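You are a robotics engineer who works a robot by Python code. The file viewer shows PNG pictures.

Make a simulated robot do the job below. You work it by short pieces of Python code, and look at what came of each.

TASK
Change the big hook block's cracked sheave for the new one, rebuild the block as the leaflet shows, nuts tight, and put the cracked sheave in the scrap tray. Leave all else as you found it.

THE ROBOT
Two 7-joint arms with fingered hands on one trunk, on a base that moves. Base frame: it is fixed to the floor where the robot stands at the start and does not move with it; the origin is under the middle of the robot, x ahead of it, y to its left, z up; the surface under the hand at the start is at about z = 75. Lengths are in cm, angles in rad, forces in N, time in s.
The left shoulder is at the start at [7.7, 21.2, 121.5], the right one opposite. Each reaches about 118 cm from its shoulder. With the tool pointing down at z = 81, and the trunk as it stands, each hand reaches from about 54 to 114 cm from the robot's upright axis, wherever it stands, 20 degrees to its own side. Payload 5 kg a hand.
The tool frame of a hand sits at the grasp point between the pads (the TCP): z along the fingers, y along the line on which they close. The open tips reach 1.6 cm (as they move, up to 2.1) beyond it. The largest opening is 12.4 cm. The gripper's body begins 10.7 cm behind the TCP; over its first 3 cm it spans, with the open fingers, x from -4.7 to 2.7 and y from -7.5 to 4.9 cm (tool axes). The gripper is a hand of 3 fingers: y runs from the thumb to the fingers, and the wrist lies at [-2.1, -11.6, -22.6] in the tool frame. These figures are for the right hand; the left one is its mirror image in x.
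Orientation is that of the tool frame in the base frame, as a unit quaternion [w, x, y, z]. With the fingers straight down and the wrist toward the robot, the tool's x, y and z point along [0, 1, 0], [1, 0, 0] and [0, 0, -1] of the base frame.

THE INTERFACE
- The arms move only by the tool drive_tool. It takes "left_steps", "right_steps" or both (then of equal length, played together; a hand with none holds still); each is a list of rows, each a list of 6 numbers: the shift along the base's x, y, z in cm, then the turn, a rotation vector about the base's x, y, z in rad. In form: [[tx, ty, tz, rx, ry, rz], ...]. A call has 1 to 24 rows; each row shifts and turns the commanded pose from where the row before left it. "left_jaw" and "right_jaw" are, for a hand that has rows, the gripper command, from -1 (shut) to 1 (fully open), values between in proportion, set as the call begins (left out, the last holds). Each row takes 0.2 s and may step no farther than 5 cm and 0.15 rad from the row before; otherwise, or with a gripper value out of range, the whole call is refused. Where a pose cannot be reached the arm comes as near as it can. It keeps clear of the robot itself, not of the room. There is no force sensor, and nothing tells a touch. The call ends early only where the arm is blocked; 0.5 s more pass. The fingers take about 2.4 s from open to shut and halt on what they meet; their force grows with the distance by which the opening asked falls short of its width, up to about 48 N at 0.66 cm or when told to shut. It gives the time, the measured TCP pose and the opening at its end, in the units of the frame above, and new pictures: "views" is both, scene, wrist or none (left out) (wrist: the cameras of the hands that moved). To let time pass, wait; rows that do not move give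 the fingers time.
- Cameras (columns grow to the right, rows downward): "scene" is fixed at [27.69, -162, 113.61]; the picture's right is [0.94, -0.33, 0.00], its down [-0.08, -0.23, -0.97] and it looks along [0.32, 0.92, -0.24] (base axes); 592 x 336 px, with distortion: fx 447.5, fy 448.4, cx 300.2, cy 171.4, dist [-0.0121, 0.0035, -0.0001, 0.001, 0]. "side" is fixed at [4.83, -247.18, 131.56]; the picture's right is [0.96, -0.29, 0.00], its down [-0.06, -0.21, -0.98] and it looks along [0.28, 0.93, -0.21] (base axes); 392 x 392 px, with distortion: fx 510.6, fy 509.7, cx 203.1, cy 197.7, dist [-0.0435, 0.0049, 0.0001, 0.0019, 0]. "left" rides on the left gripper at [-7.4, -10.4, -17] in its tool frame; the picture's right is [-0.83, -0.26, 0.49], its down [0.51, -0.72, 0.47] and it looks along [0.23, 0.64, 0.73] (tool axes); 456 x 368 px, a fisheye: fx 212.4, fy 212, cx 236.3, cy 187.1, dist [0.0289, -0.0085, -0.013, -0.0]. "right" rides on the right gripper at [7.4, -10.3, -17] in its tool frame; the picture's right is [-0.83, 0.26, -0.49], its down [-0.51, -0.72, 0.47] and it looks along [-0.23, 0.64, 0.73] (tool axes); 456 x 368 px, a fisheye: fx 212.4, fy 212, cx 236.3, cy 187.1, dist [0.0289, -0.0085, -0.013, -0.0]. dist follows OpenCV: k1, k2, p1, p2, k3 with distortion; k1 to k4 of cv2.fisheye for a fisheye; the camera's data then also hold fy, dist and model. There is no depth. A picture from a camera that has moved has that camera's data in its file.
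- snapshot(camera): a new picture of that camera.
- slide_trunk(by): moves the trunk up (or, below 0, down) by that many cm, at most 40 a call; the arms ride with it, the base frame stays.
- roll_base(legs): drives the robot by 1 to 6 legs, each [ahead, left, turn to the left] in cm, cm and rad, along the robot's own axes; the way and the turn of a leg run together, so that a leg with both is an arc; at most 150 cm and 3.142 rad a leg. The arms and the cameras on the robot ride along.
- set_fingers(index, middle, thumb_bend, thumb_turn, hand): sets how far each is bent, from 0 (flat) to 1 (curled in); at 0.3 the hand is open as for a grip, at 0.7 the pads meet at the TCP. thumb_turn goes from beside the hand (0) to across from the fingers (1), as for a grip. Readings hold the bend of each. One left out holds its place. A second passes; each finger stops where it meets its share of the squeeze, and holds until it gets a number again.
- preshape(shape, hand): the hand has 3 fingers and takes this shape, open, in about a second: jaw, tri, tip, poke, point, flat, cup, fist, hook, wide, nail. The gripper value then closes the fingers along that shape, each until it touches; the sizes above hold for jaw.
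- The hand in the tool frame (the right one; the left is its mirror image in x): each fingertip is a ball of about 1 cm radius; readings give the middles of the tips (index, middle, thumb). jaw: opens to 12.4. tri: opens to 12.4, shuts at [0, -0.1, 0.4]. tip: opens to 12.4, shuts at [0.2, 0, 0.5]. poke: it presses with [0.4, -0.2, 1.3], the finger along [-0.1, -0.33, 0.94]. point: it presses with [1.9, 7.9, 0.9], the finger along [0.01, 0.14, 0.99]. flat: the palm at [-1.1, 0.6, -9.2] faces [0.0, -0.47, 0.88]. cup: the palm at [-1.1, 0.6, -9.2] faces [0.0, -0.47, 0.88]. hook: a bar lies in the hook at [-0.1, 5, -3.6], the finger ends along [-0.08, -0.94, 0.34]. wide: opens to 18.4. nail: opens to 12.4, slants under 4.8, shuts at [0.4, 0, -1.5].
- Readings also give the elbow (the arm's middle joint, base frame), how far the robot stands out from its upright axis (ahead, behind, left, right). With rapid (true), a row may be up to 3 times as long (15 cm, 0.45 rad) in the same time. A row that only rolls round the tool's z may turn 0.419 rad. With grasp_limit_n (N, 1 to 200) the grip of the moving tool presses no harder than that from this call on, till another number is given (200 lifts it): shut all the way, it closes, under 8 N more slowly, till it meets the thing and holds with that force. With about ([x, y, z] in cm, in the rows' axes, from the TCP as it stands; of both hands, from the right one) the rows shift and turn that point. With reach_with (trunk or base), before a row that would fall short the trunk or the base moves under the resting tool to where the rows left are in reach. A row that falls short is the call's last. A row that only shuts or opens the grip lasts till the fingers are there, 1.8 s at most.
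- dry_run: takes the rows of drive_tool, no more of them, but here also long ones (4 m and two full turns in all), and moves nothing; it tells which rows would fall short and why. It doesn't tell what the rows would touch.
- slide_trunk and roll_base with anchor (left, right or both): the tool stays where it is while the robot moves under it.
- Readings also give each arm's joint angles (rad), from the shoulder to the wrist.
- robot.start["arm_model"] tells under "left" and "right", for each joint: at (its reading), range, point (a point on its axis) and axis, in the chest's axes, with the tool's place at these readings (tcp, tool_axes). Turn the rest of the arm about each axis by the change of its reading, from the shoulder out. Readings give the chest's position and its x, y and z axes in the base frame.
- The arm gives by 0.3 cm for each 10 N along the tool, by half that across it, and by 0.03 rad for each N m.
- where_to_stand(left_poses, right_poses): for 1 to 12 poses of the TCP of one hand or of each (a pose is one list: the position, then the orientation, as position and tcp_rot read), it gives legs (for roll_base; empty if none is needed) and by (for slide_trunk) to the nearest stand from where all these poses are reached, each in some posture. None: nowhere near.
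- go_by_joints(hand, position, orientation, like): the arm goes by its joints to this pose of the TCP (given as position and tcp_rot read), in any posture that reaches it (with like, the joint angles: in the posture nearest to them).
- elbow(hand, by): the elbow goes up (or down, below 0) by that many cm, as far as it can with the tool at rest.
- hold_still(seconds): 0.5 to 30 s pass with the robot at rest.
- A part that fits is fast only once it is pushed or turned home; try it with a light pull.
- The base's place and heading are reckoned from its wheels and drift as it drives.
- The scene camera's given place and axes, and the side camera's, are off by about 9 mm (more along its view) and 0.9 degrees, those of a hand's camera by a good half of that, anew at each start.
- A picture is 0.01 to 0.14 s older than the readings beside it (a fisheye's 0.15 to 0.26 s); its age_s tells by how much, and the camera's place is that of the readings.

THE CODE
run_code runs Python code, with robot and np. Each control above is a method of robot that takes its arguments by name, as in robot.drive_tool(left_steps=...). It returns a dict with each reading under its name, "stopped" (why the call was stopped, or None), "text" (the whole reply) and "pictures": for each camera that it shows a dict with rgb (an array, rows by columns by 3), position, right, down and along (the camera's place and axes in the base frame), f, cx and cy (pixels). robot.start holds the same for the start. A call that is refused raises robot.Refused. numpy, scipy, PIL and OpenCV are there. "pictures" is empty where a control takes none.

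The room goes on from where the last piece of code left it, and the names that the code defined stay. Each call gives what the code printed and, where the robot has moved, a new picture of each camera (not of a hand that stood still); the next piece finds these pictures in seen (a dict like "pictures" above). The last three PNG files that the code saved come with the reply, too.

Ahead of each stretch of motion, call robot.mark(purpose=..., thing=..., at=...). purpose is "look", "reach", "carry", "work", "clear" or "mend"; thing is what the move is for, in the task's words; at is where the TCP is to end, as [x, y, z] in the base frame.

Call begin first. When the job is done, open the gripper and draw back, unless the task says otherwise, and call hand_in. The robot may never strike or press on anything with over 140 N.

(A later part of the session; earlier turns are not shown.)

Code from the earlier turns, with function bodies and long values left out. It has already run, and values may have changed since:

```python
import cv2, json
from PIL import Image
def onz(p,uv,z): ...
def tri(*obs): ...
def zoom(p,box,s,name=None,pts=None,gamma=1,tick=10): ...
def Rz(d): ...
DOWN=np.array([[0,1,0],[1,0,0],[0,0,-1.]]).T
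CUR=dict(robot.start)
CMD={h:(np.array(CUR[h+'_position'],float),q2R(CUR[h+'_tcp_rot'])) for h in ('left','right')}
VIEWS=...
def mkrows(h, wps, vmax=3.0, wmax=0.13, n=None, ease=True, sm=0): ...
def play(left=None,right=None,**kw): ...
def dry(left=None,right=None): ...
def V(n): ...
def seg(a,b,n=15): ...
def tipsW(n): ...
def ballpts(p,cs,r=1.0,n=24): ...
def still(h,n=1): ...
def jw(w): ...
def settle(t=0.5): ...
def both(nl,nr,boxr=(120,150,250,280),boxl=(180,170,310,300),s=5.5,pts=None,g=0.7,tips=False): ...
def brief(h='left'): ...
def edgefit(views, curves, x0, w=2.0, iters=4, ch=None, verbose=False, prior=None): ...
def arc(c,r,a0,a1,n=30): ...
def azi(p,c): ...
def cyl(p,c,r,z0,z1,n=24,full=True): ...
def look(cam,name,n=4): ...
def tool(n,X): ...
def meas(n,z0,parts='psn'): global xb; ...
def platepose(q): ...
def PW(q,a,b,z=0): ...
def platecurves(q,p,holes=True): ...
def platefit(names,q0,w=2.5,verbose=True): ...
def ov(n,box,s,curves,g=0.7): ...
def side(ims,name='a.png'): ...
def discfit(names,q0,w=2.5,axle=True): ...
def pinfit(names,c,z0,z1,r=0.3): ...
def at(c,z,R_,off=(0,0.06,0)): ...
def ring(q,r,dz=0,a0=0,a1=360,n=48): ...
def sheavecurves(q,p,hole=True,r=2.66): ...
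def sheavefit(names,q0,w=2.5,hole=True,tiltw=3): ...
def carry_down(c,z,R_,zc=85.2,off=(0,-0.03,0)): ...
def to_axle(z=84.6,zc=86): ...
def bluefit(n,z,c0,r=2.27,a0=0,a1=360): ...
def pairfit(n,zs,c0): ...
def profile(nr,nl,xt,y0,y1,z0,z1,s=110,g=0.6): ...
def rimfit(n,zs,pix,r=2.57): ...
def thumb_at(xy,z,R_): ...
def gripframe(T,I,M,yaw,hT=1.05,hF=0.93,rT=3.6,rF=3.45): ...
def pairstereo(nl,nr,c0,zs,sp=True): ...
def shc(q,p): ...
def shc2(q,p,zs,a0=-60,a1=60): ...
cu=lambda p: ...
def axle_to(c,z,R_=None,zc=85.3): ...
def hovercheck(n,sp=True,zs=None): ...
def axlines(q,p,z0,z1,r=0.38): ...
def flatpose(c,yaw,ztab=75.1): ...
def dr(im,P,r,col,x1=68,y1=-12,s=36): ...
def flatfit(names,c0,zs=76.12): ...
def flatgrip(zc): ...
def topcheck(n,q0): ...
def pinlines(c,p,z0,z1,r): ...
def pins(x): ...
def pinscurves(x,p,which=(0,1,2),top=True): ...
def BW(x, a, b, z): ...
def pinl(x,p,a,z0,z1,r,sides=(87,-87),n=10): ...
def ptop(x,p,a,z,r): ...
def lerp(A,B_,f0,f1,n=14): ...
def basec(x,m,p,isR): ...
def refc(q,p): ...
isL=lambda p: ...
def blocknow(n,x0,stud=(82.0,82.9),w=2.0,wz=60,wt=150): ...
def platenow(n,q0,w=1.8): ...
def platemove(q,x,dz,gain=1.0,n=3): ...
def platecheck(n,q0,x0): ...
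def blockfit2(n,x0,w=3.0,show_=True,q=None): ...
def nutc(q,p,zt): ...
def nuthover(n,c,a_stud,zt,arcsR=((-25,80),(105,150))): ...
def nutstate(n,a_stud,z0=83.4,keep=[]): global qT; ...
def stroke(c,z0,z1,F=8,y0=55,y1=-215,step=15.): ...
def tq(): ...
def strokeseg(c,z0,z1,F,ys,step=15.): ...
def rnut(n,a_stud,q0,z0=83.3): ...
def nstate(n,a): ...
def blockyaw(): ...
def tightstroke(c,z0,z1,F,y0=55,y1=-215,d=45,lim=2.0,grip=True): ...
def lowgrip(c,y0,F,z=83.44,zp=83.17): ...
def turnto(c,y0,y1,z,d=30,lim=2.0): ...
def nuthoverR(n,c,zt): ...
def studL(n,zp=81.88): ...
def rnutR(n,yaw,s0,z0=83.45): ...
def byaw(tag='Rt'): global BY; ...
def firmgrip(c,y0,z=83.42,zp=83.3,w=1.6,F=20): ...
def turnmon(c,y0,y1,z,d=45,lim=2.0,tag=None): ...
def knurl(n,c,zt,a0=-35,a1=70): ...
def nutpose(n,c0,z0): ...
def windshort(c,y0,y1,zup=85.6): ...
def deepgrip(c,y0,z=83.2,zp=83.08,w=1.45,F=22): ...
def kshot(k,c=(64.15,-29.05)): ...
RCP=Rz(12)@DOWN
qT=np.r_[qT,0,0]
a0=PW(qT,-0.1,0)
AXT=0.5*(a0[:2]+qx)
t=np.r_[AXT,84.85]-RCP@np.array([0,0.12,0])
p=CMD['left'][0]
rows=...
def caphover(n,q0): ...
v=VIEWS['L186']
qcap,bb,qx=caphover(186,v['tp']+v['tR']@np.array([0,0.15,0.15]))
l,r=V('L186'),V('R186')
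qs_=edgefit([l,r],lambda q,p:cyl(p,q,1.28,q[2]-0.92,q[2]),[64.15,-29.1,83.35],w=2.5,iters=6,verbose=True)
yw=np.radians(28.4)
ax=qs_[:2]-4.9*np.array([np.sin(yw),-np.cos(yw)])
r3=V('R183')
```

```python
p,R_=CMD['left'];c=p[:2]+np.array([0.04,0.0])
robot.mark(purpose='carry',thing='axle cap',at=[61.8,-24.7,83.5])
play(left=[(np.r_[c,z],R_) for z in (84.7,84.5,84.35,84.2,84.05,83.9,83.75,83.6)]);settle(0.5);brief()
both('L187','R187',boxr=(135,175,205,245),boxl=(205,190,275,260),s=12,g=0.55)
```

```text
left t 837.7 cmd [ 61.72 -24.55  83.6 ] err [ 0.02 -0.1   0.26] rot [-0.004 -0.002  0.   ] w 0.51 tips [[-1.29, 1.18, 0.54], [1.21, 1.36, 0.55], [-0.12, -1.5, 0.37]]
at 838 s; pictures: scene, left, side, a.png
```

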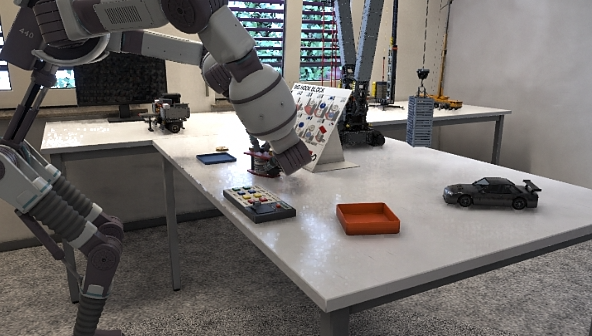

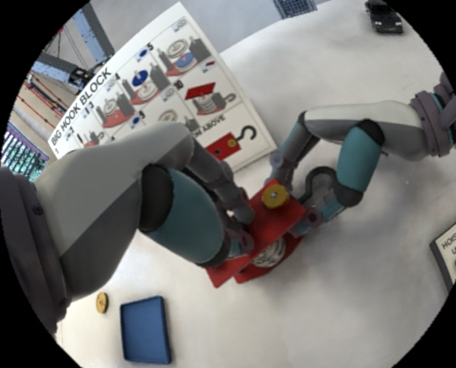

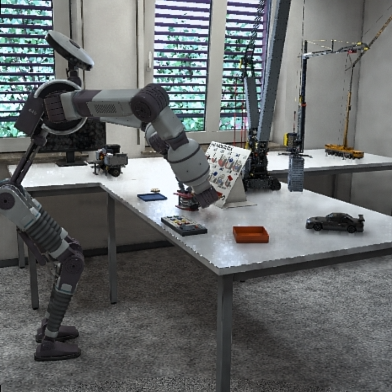

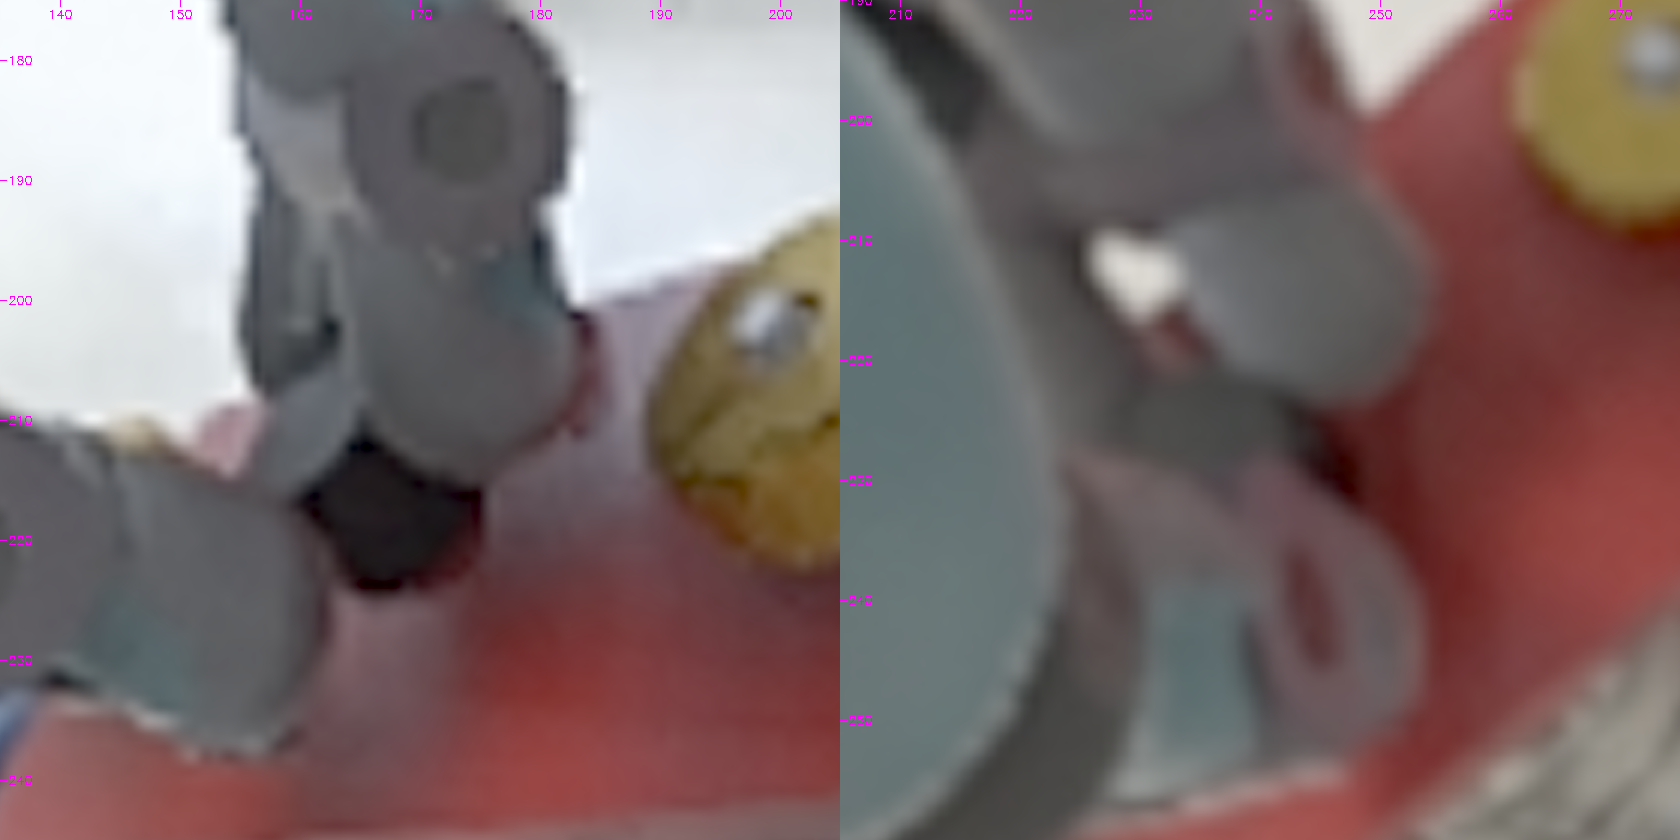

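```python
p,R_=CMD['left'];c=p[:2]
robot.mark(purpose='work',thing='axle cap',at=[61.8,-24.7,83.3])
play(left=[(np.r_[c,z],R_) for z in (83.45,83.3,83.15,83.05)],grasp_limit_n=5);brief()
look('right','R188')
uc=R_@np.array([0,1,0]);
play(left=still('left',2),left_jaw=jw(1.7),grasp_limit_n=40);brief()
ty=-CUR['left_fingertips'][2][1]
t=np.r_[c,0]+(ty+0.13)*uc
play(left=[(np.r_[c,83.7],R_),(np.r_[c,84.5],R_),(np.r_[c+0.3*(t[:2]-c),85.1],R_),(np.r_[c+0.75*(t[:2]-c),85.25],R_),(np.r_[t[:2],85.15],R_)]);settle(0.5);brief()
look('left','L189');look('right','R189');l,r=V('L189'),V('R189');print(tipsW('L189').round(2))
side([zoom(V('R188'),(135,180,205,250),8,gamma=0.55),ov('R189',(135,180,205,250),8,[ballpts(r,tipsW('L189')[2])],0.55),zoom(V('R7'),(135,180,205,250),8,gamma=0.55)],'a.png')
```

```text
left t 838.7 cmd [ 61.72 -24.55  83.05] err [-0.02 -0.16  0.31] rot [-0.006 -0.001  0.   ] w 0.54 tips [[-1.32, 1.08, 0.46], [1.21, 1.36, 0.55], [-0.12, -1.5, 0.37]]
left t 840.4 cmd [ 61.72 -24.55  83.05] err [-0.09 -0.21  0.08] rot [-0.004 -0.002 -0.001] w 1.86 tips [[-1.2, 1.36, 0.37], [1.3, 1.52, 0.31], [-0.12, -1.18, 0.15]]
left t 842.4 cmd [ 63.   -24.28  85.15] err [-0.12 -0.19  0.21] rot [-0.004 -0.002  0.   ] w 1.58 tips [[-1.23, 1.73, 0.46], [1.18, 1.89, 0.45], [0.03, -1.88, 0.33]]
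[[ 64.83 -25.36  84.93]
 [ 64.48 -22.97  84.93]
 [ 61.03 -24.87  85.06]]
at 842 s; pictures: scene, left, side, a.png
```

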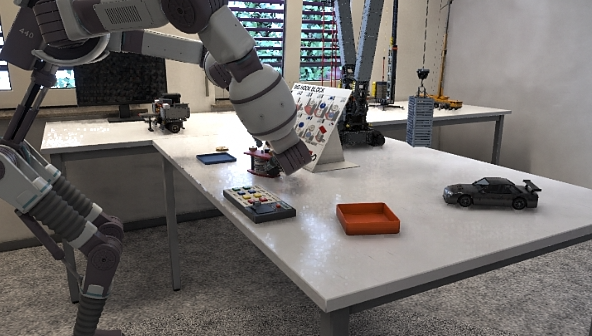

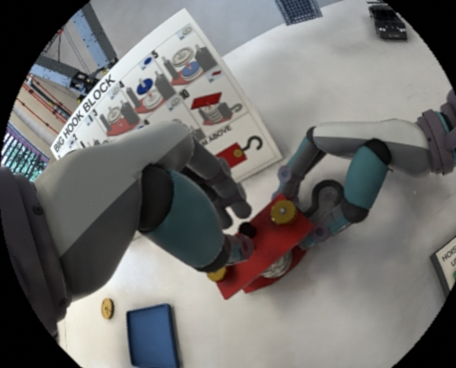

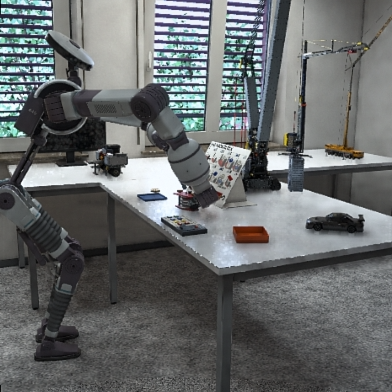

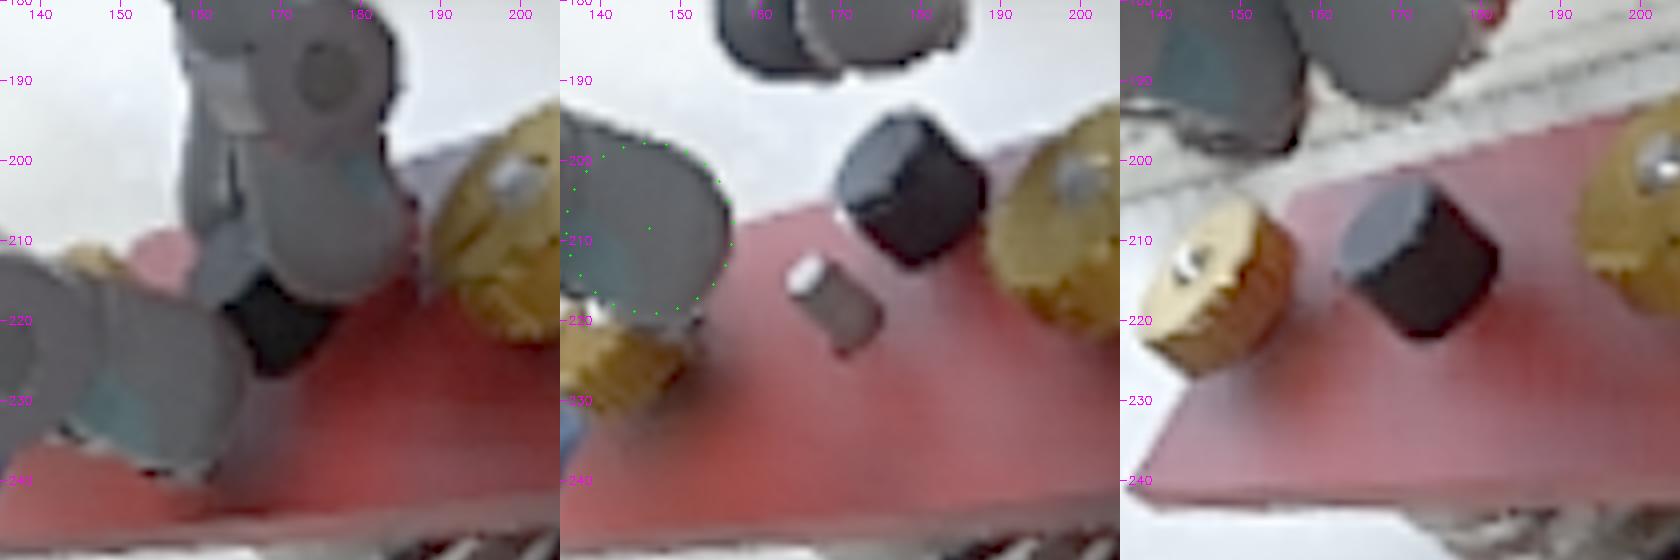

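```python
qp=edgefit([l,r],lambda q,p:platecurves(np.r_[q,0,0],p,False),qT[:4],w=2.5,iters=6);qp=np.r_[qp,0,0];print(qp[:3].round(2),np.degrees(qp[3]))
c0=onz(r,np.array([175.,199.5]),83.3);print(c0)
qc=edgefit([l,r],lambda q,p:cyl(p,q,0.78,q[2]-1.42,q[2]),c0,w=3,iters=7,verbose=True);print('cap',qc.round(2))
o,M=platepose(qp);loc=M.T@(qc-o);print('cap a,b',-loc[1],loc[0])
ax=PW(qp,-0.1,0);nr=PW(qp,4.8,0);nl=PW(qp,-4.8,0)
for nme,X in(('axle',ax),('right nut',nr),('left nut',nl)):
    d=X[:2]-qc[:2];print(nme,X.round(2),'dist %.2f dir %.0f'%(np.linalg.norm(d),np.degrees(np.arctan2(d[1],d[0]))))
side([ov('L189',(215,190,300,275),9,cyl(l,qc,0.78,qc[2]-1.42,qc[2])+platecurves(qp,l),0.55),ov('R189',(150,175,220,245),11,cyl(r,qc,0.78,qc[2]-1.42,qc[2])+platecurves(qp,r),0.55)],'a.png')
```

```text
[ 61.82 -24.93  81.99] 28.30495548954751
[ 63.61980078 -24.74201895  83.3       ]
med res 0.21 n 140
cap [ 63.63 -24.56  83.29]
cap a,b 0.5349721780312409 1.7649641043915258
axle [ 61.77 -24.84  81.99] dist 1.88 dir -171
right nut [ 64.1  -29.16  81.99] dist 4.62 dir -84
left nut [ 59.55 -20.7   81.99] dist 5.62 dir 137
at 842 s; pictures: a.png
```

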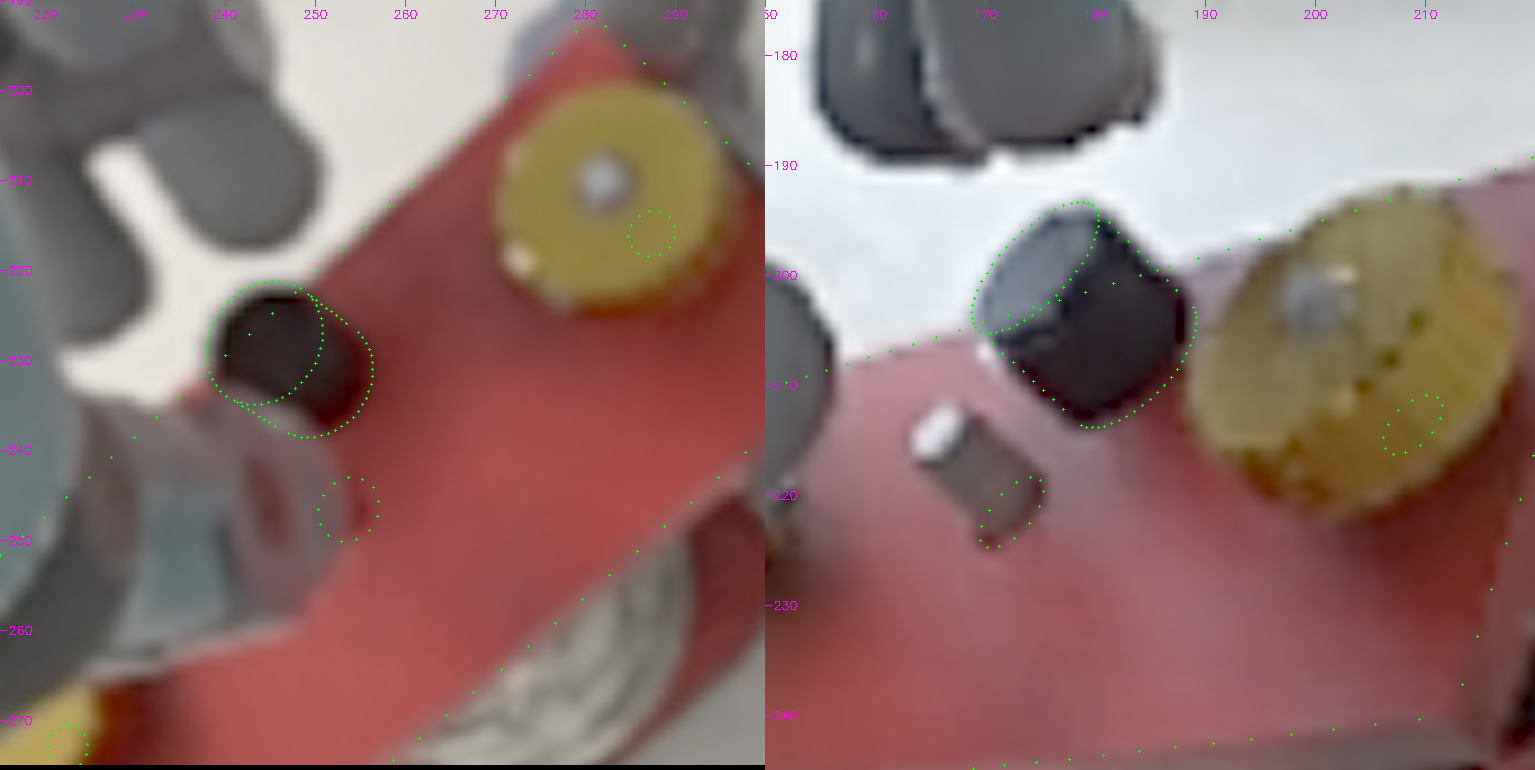

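```python
RM=Rz(-66)@DOWN;CP=np.array([63.63,-24.58]);c=CP-(RM@np.array([0,0.13,0]))[:2]+np.array([0.05,0.08])
robot.mark(purpose='mend',thing='axle cap',at=[63.6,-24.5,83.4])
rows=mkrows('left',[(np.r_[63.4,-24.35,85.6],Rz(-25)@DOWN),(np.r_[c,85.3],RM)],wmax=0.14)
play(left=rows,left_jaw=jw(2.2),grasp_limit_n=3);settle(0.5);brief()
look('left','L190');look('right','R190');l,r=V('L190'),V('R190')
qc=edgefit([l],lambda q,p:cyl(p,q,0.78,81.87,83.29),CP,w=3,iters=7,verbose=True);print(qc.round(2),tool('L190',np.r_[qc,83.29]));print(tipsW('L190').round(2))
side([ov('L190',(205,185,285,265),10,cyl(l,qc,0.78,81.87,83.29)+[ballpts(l,tipsW('L190'))],0.55),ov('R190',(140,165,220,245),10,[ballpts(r,tipsW('L190'))],0.55)],'a.png')
```

```text
left t 845.7 cmd [ 63.63 -24.38  85.3 ] err [-0.13 -0.04  0.29] rot [-0.003 -0.003 -0.002] w 2.04 tips [[-1.18, 1.94, 0.53], [1.26, 2.08, 0.45], [-0.03, -2.28, 0.44]]
med res 0.30 n 65
[ 63.59 -24.34] [ 0.09 -0.1   2.31]
[[ 63.25 -26.71  85.08]
 [ 65.54 -25.85  85.16]
 [ 62.59 -22.39  85.15]]
at 846 s; pictures: scene, left, side, a.png
```

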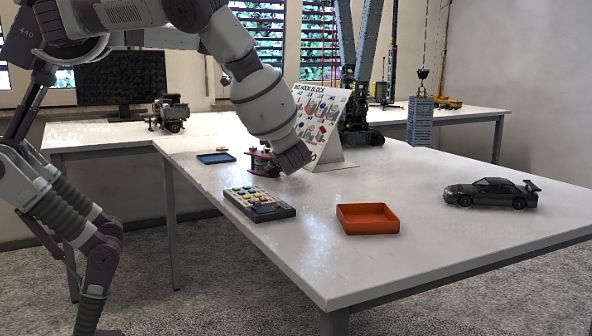

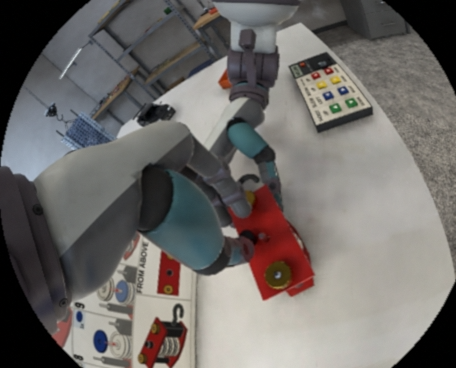

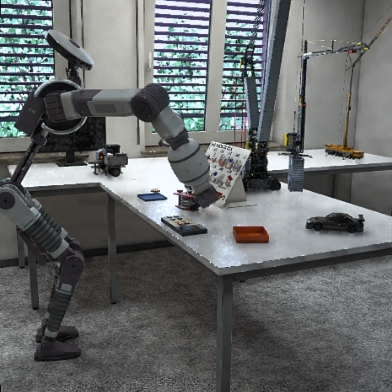

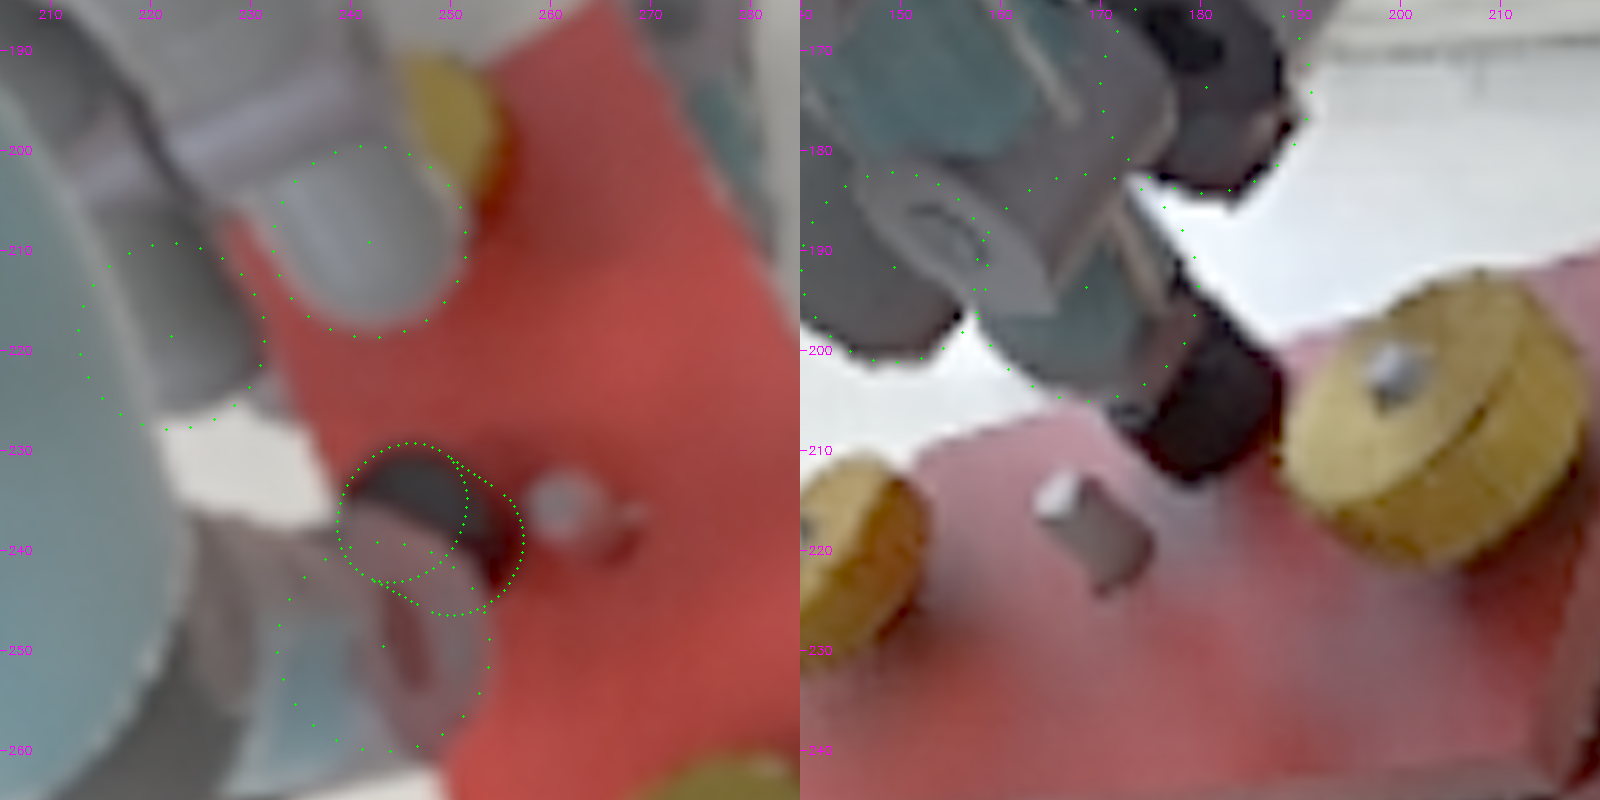

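```python
both('L191','R191',boxr=(110,150,230,260),boxl=(190,170,300,280),s=6,tips=True)
brief();print(tipsW('L191').round(2))
```

```text
left t 845.7 cmd [ 63.63 -24.38  85.3 ] err [-0.13 -0.04  0.29] rot [-0.003 -0.003 -0.002] w 2.04 tips [[-1.18, 1.94, 0.53], [1.26, 2.08, 0.45], [-0.03, -2.28, 0.44]]
[[ 63.25 -26.71  85.08]
 [ 65.54 -25.85  85.16]
 [ 62.59 -22.39  85.15]]
at 846 s; pictures: a.png
```

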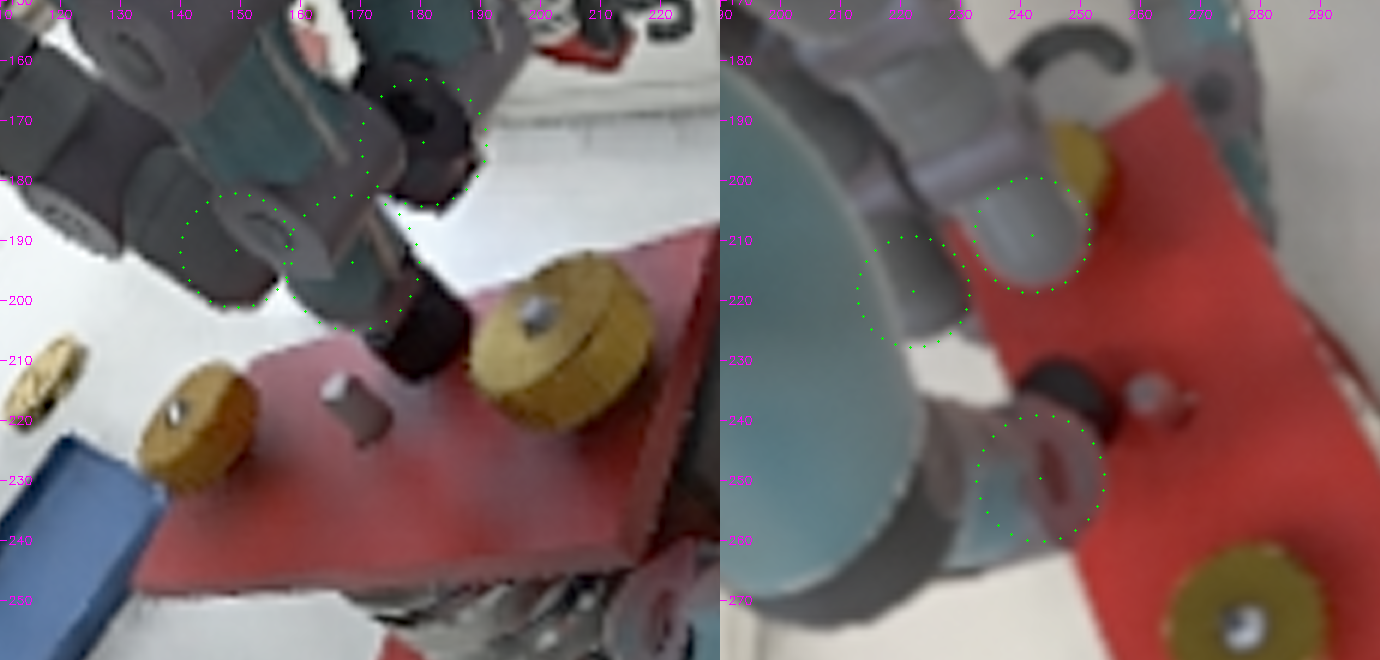

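```python
l,r=V('L191'),V('R191')
def cuc(q,p):
    q=np.r_[q[:2],83.29,0,0];a=azi(p,q[:3]);R_=0.77;H=1.42
    if isL(p): return [ring(q,R_,0,a+130,a+230,12),ring(q,R_,-H,a+80,a+100,4)]
    return [ring(q,R_,-H,a-80,a+60,16),seg(ring(q,R_,-0.6,a+88,a+88,1)[0],ring(q,R_,-1.35,a+88,a+88,1)[0],4)]
for c in [(63.6,-24.45)]:
    q=np.r_[c,83.29,0,0]
    side([ov('L191',(225,215,275,260),14,[ring(q,0.77,0),ring(q,0.77,-1.42)]+pinlines([61.8,-24.8],l,81.9,82.9,0.37),0.5),ov('R191',(155,185,205,230),14,[ring(q,0.77,0),ring(q,0.77,-1.42)]+pinlines([61.8,-24.8],r,81.9,82.9,0.37),0.5)],'a.png')
    print(tool('L191',q[:3]))
```

```text
[0.05 0.01 2.31]
at 846 s; pictures: a.png
```

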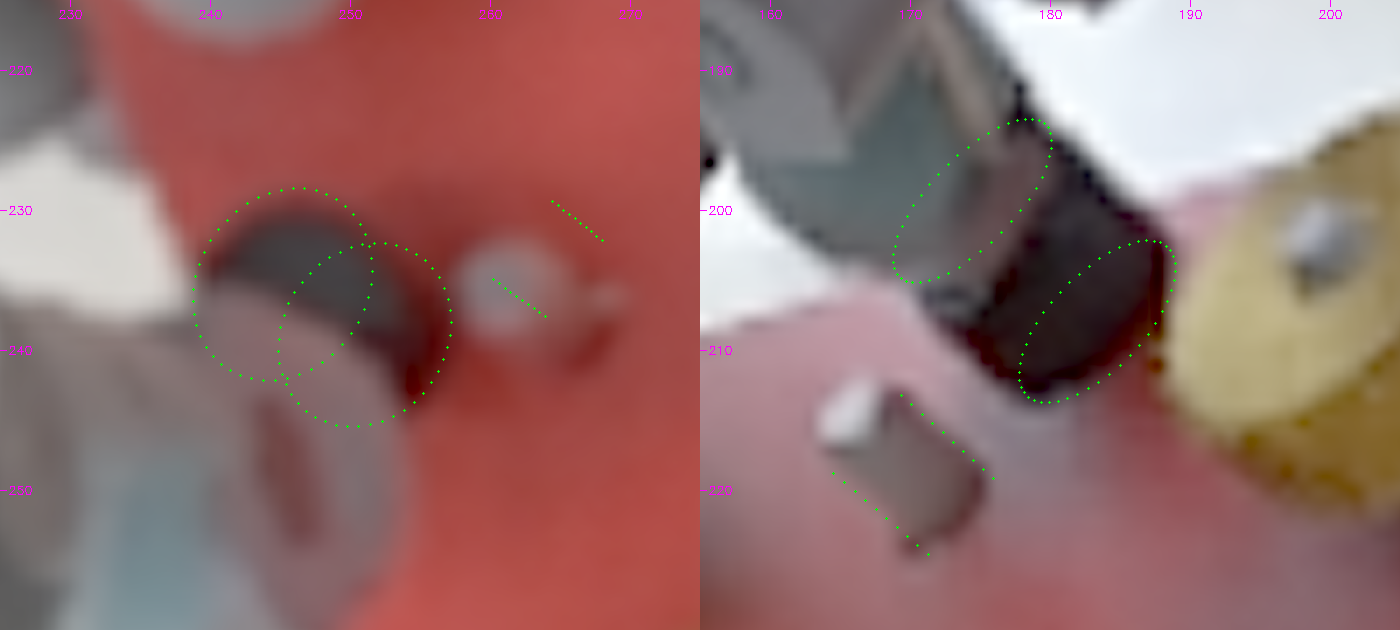

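```python
robot.mark(purpose='mend',thing='axle cap',at=[63.58,-24.22,83.4])
play(left=mkrows('left',[((63.59,-24.23,84.6),RM),((63.58,-24.22,83.2),RM)],n=5),grasp_limit_n=3);settle();brief()
both('L192','R192',boxr=(130,170,230,250),boxl=(205,190,290,270),s=7.5,tips=True)
print(tipsW('L192').round(2))
```

```text
left t 847.7 cmd [ 63.58 -24.22  83.2 ] err [-0.07 -0.12  0.3 ] rot [-0.003 -0.005 -0.004] w 2.1 tips [[-1.33, 1.98, 0.49], [1.26, 2.08, 0.45], [-0.03, -2.28, 0.44]]
[[ 63.09 -26.67  82.96]
 [ 65.5  -25.71  83.01]
 [ 62.56 -22.24  83.  ]]
at 848 s; pictures: scene, left, side, a.png
```

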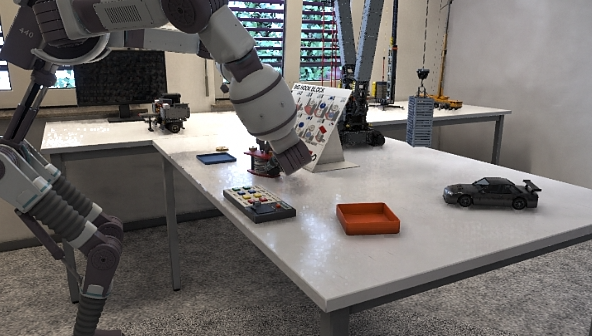

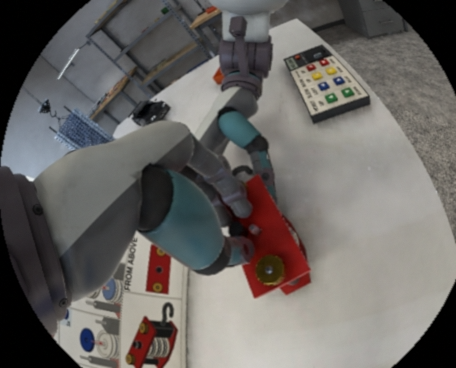

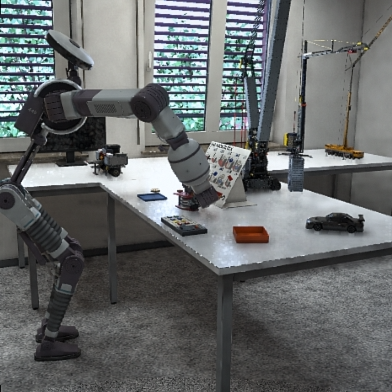

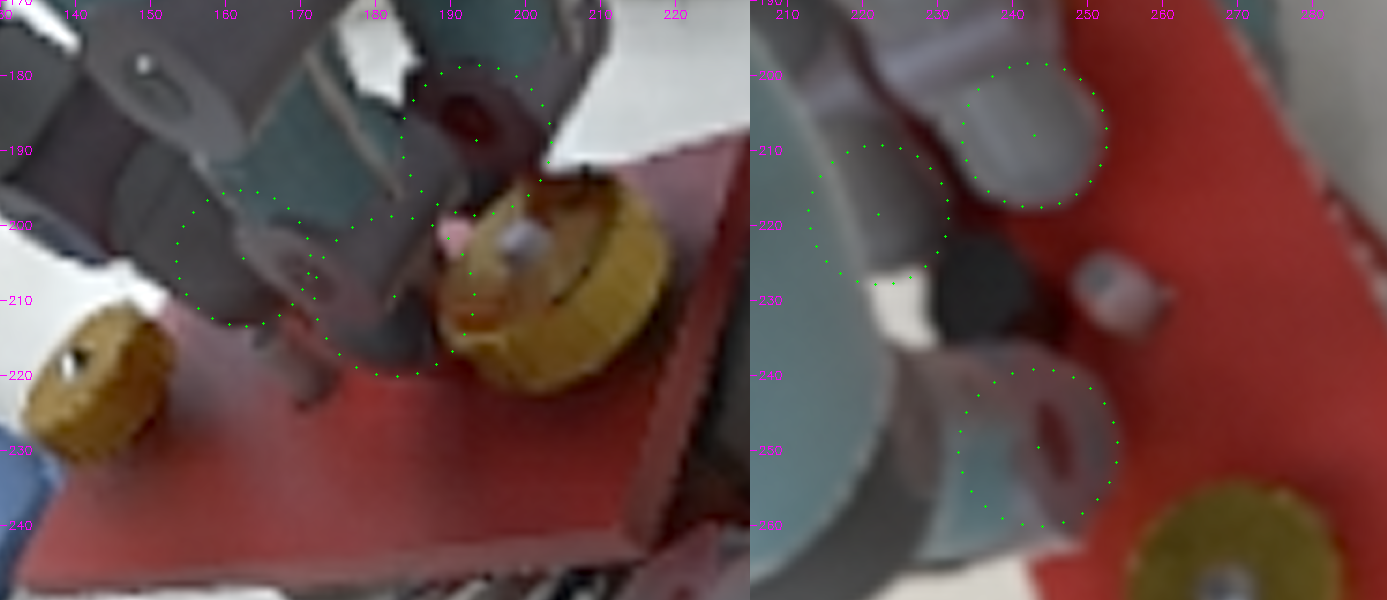

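```python
l=V('L192')
def cuc(q,p):
    q=np.r_[q[:2],83.29,0,0];a=azi(p,q[:3])
    return [ring(q,0.77,0,a+100,a+290,24)]
q=edgefit([l],cuc,[63.6,-24.4],w=2,iters=6,verbose=True);print(q,tool('L192',np.r_[q[:2],83.29]))
qq=np.r_[q[:2],83.29,0,0]
side([ov('L192',(215,205,270,255),14,cuc(q,l)+[ring(qq,0.77,-1.42,n=20)],0.45)],'a.png')
```

```text
med res 0.15 n 21
[ 63.60416012 -24.33542406] [0.08 0.06 0.16]
at 848 s; pictures: a.png
```

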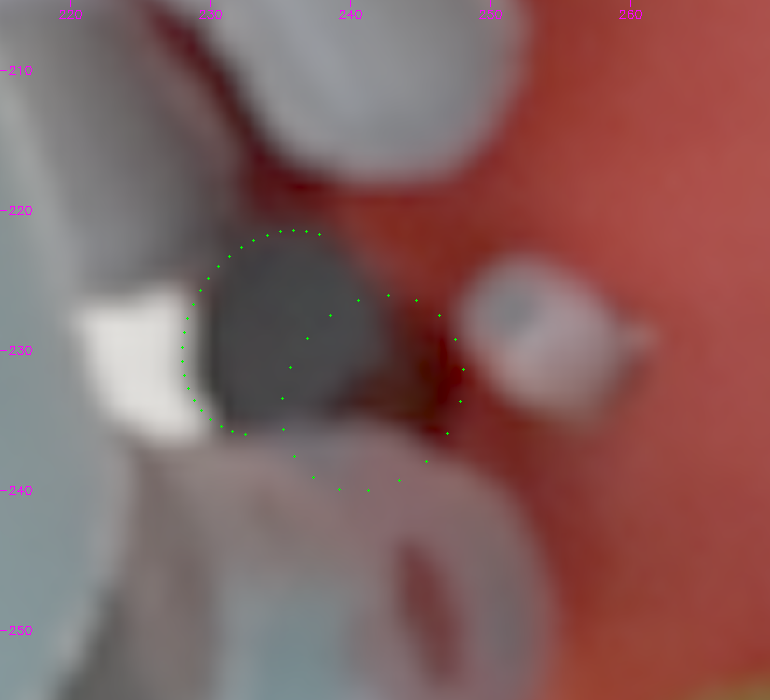

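```python
robot.mark(purpose='mend',thing='axle cap',at=[63.58,-24.22,83.4])
play(left=still('left',4),left_jaw=-1,grasp_limit_n=3);brief();settle(1.0);brief()
both('L193','R193',boxr=(130,170,230,250),boxl=(205,190,290,270),s=7.5,tips=True)
```

```text
left t 849.4 cmd [ 63.58 -24.22  83.2 ] err [-0.04 -0.15  0.28] rot [-0.001 -0.004 -0.004] w 0.79 tips [[-1.31, 1.13, 0.48], [1.23, 1.37, 0.5], [0.03, -1.6, 0.49]]
left t 850.4 cmd [ 63.58 -24.22  83.2 ] err [-0.03 -0.15  0.29] rot [-0.001 -0.004 -0.004] w 0.79 tips [[-1.31, 1.13, 0.48], [1.23, 1.37, 0.5], [0.03, -1.6, 0.49]]
at 850 s; pictures: scene, left, side, a.png
```

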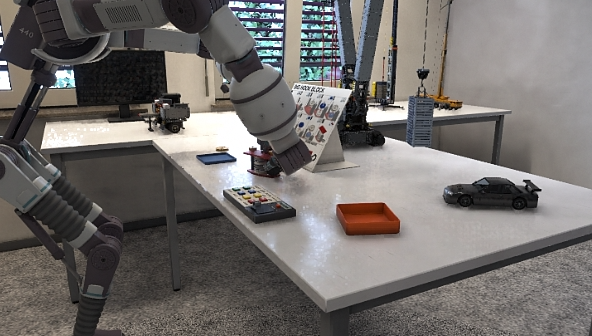

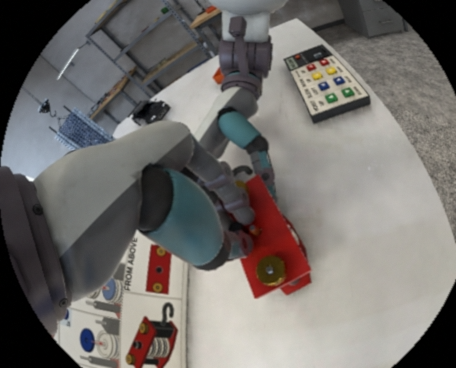

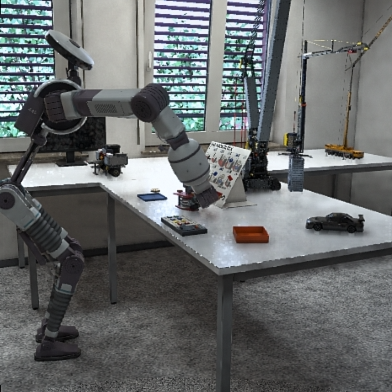

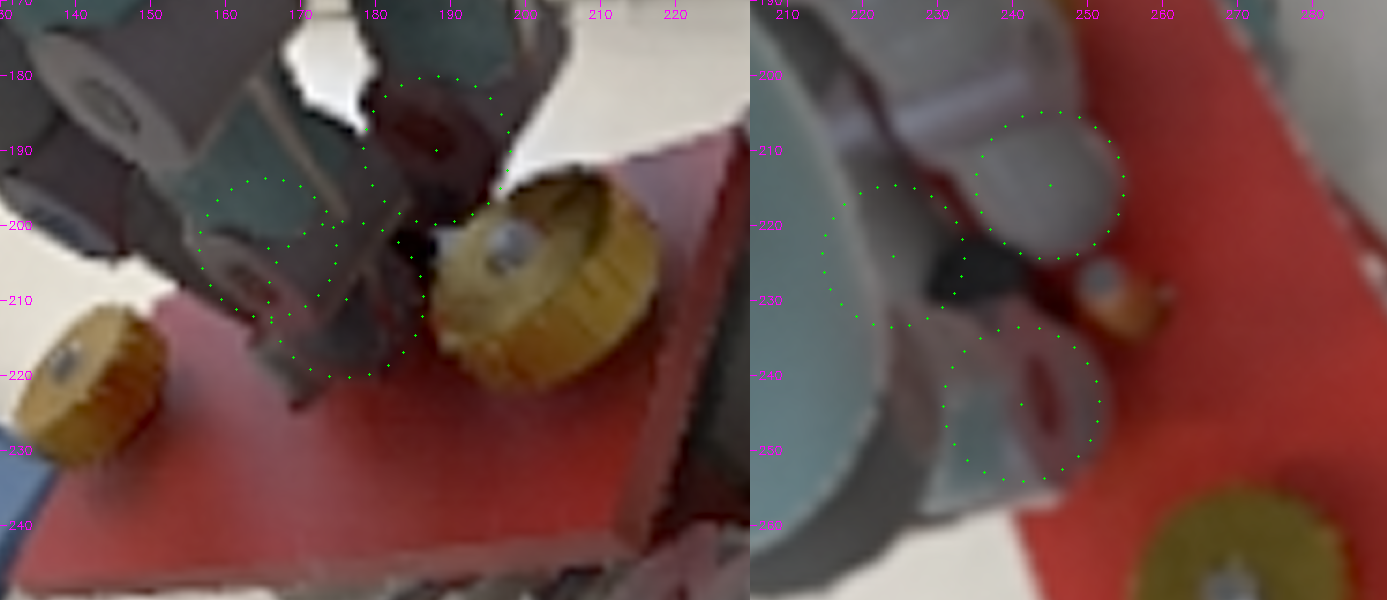

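```python
robot.mark(purpose='carry',thing='axle cap',at=[61.7,-24.55,85.1])
p0=CMD['left'][0].copy()
seq=mkrows('left',[(p0+[0,0,1.9],RM)],n=4)
c0=CMD['left'];CMD['left']=seq[-1]
seq2=mkrows('left',[((61.70,-24.55,85.1),RCP)],wmax=0.12);CMD['left']=seq2[-1]
seq3=mkrows('left',[((61.70,-24.55,84.85),RCP)],n=1);CMD['left']=c0
dry(left=seq+seq2+seq3)
play(left=seq+seq2+seq3,grasp_limit_n=3);settle();brief()
both('L194','R194',boxr=(120,170,220,250),boxl=(205,190,290,270),s=7.5)
```

```text
every row is in reach
left fingertips at the last pose, as now bent (base frame): [[63.0, -25.8, 84.6], [62.8, -23.2, 84.6], [60.1, -25.0, 84.7]]
left t 854.8 cmd [ 61.7  -24.55  84.85] err [ 0.   -0.04  0.37] rot [-0.001 -0.004  0.   ] w 0.79 tips [[-1.31, 1.13, 0.48], [1.23, 1.37, 0.5], [0.03, -1.6, 0.49]]
at 855 s; pictures: scene, left, side, a.png
```

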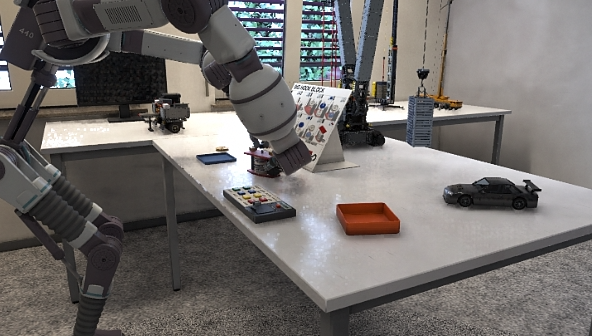

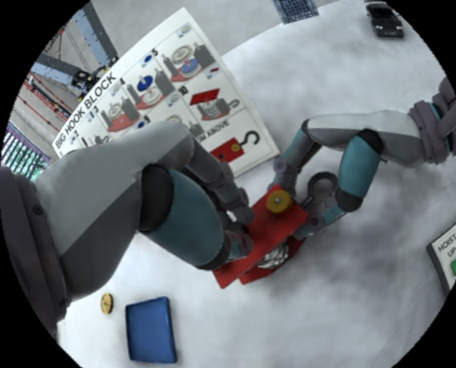

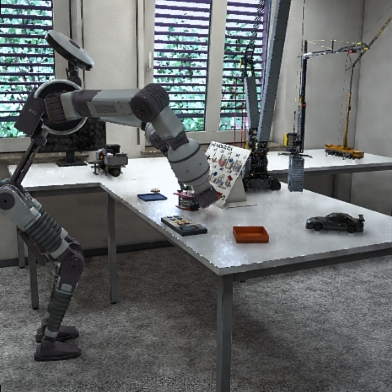

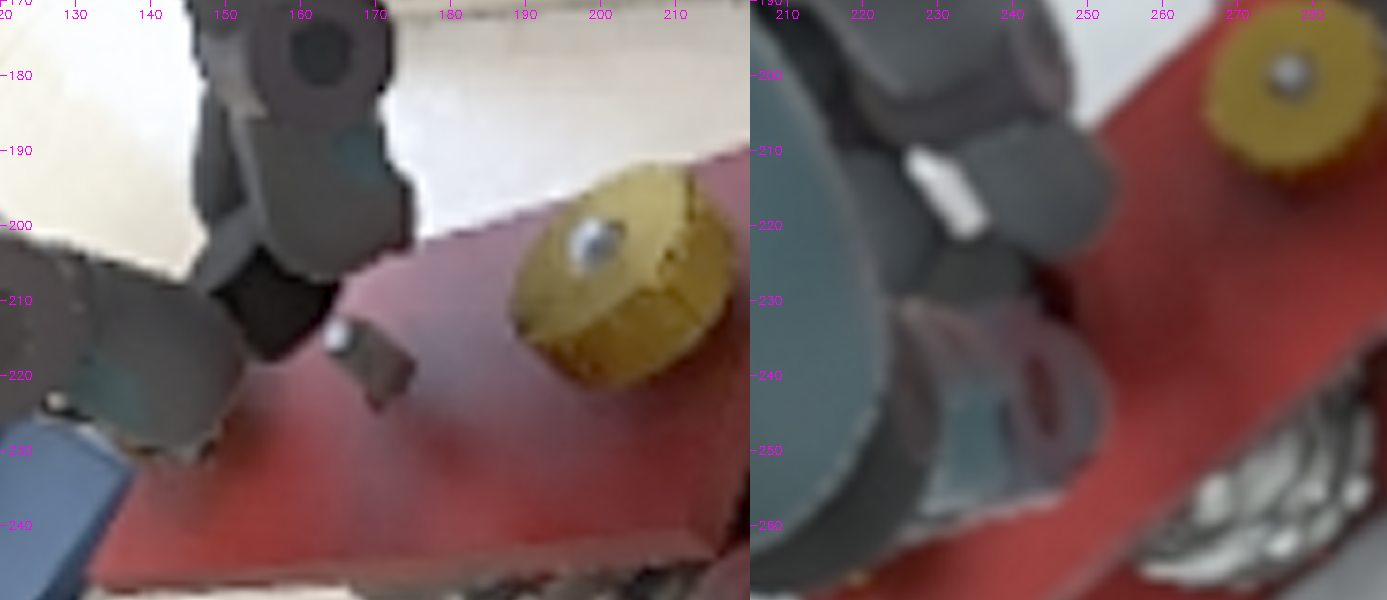

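```python
q,b,qx=caphover(194,(61.8,-24.6,85.0))
# earlier successful hover for comparison
print([k for k in VIEWS if k[1:].isdigit() and int(k[1:])>=180])
```

```text
med res 0.15 n 71
cap top [ 61.78 -24.61  84.98] tilt [ 0.3 -0.4] bottom [ 61.79 -24.61  83.56] tool [0.   0.14 0.21]
plate [ 61.85 -24.81  81.92] axle [ 61.8  -24.72  81.92] [ 61.93 -24.72] err [ 0.14 -0.11]
['L180', 'R180', 'R181', 'L181', 'R182', 'L182', 'L183', 'R183', 'L184', 'R184', 'L185', 'R185', 'L186', 'R186', 'L187', 'R187', 'R188', 'L189', 'R189', 'L190', 'R190', 'L191', 'R191', 'L192', 'R192', 'L193', 'R193', 'L194', 'R194']
at 855 s; pictures: a.png
```

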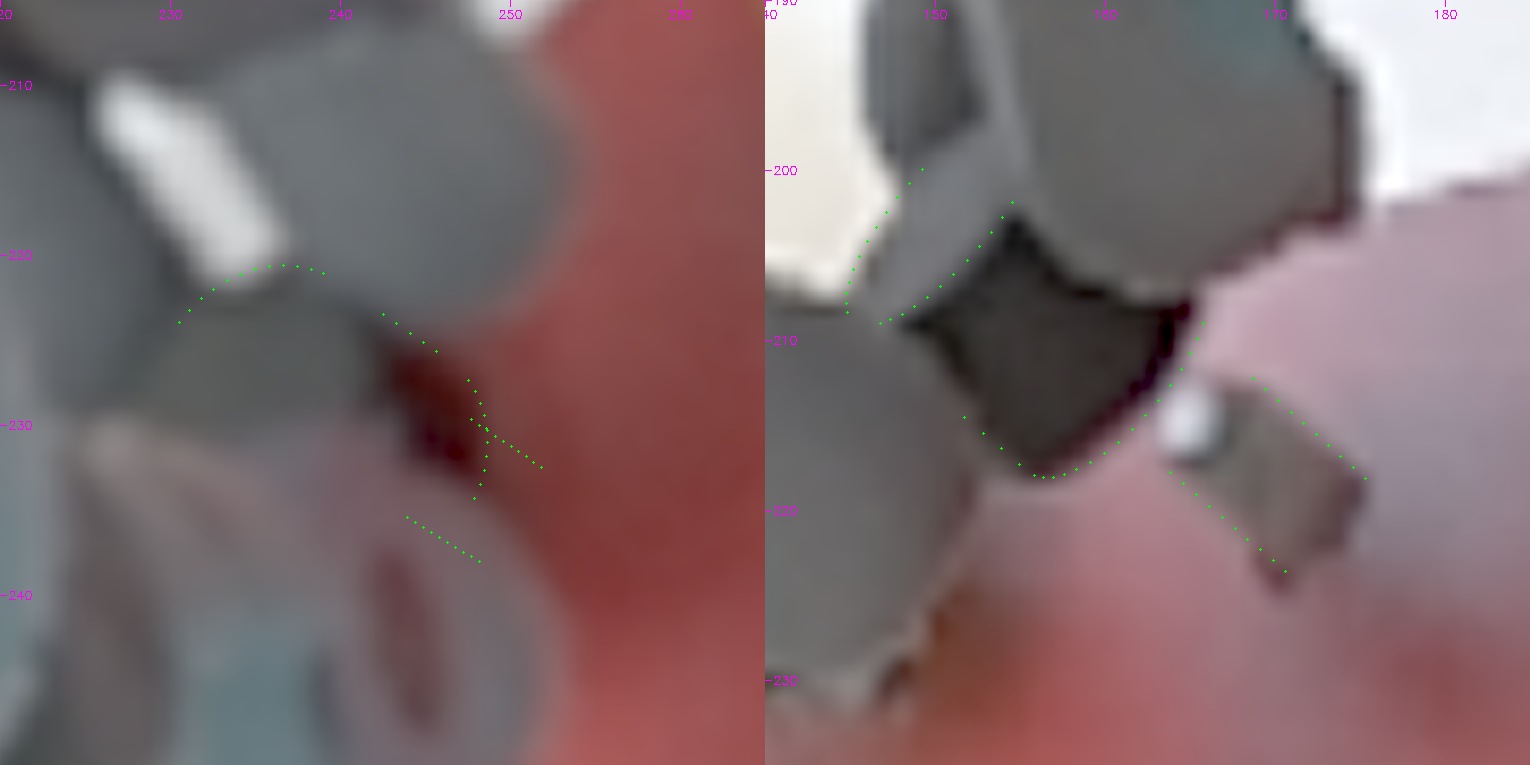

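```python
ims=[]
for n in ['R184','R185','R186','R187','R188','R194']:
    im=zoom(V(n),(135,180,195,240),7.5,gamma=0.6);cv2.putText(im,n,(10,440),0,0.7,(0,255,0),2);ims.append(im)
    ln='L'+n[1:]
    if ln in VIEWS: print(ln,VIEWS[ln]['tp'],VIEWS[ln]['tips'])
Image.fromarray(np.vstack([np.hstack(ims[:3]),np.hstack(ims[3:])])).save('a.png')
```

```text
L184 [ 48.27020921 -18.6958067   76.90170118] [[-1.11, 2.15, 0.49], [1.23, 2.17, 0.53], [0.04, -2.32, 0.39]]
L185 [ 48.34146289 -18.64395906  78.51694097] [[-1.29, 1.18, 0.54], [1.21, 1.36, 0.55], [-0.12, -1.5, 0.37]]
L186 [ 61.65005414 -24.70620836  85.05308916] [[-1.29, 1.18, 0.54], [1.21, 1.36, 0.55], [-0.12, -1.5, 0.37]]
L187 [ 61.69586494 -24.64345772  83.8844495 ] [[-1.29, 1.18, 0.54], [1.21, 1.36, 0.55], [-0.12, -1.5, 0.37]]
L194 [ 61.64530946 -24.64408777  85.18322323] [[-1.31, 1.13, 0.48], [1.23, 1.37, 0.5], [0.03, -1.6, 0.49]]
at 855 s; pictures: a.png
```

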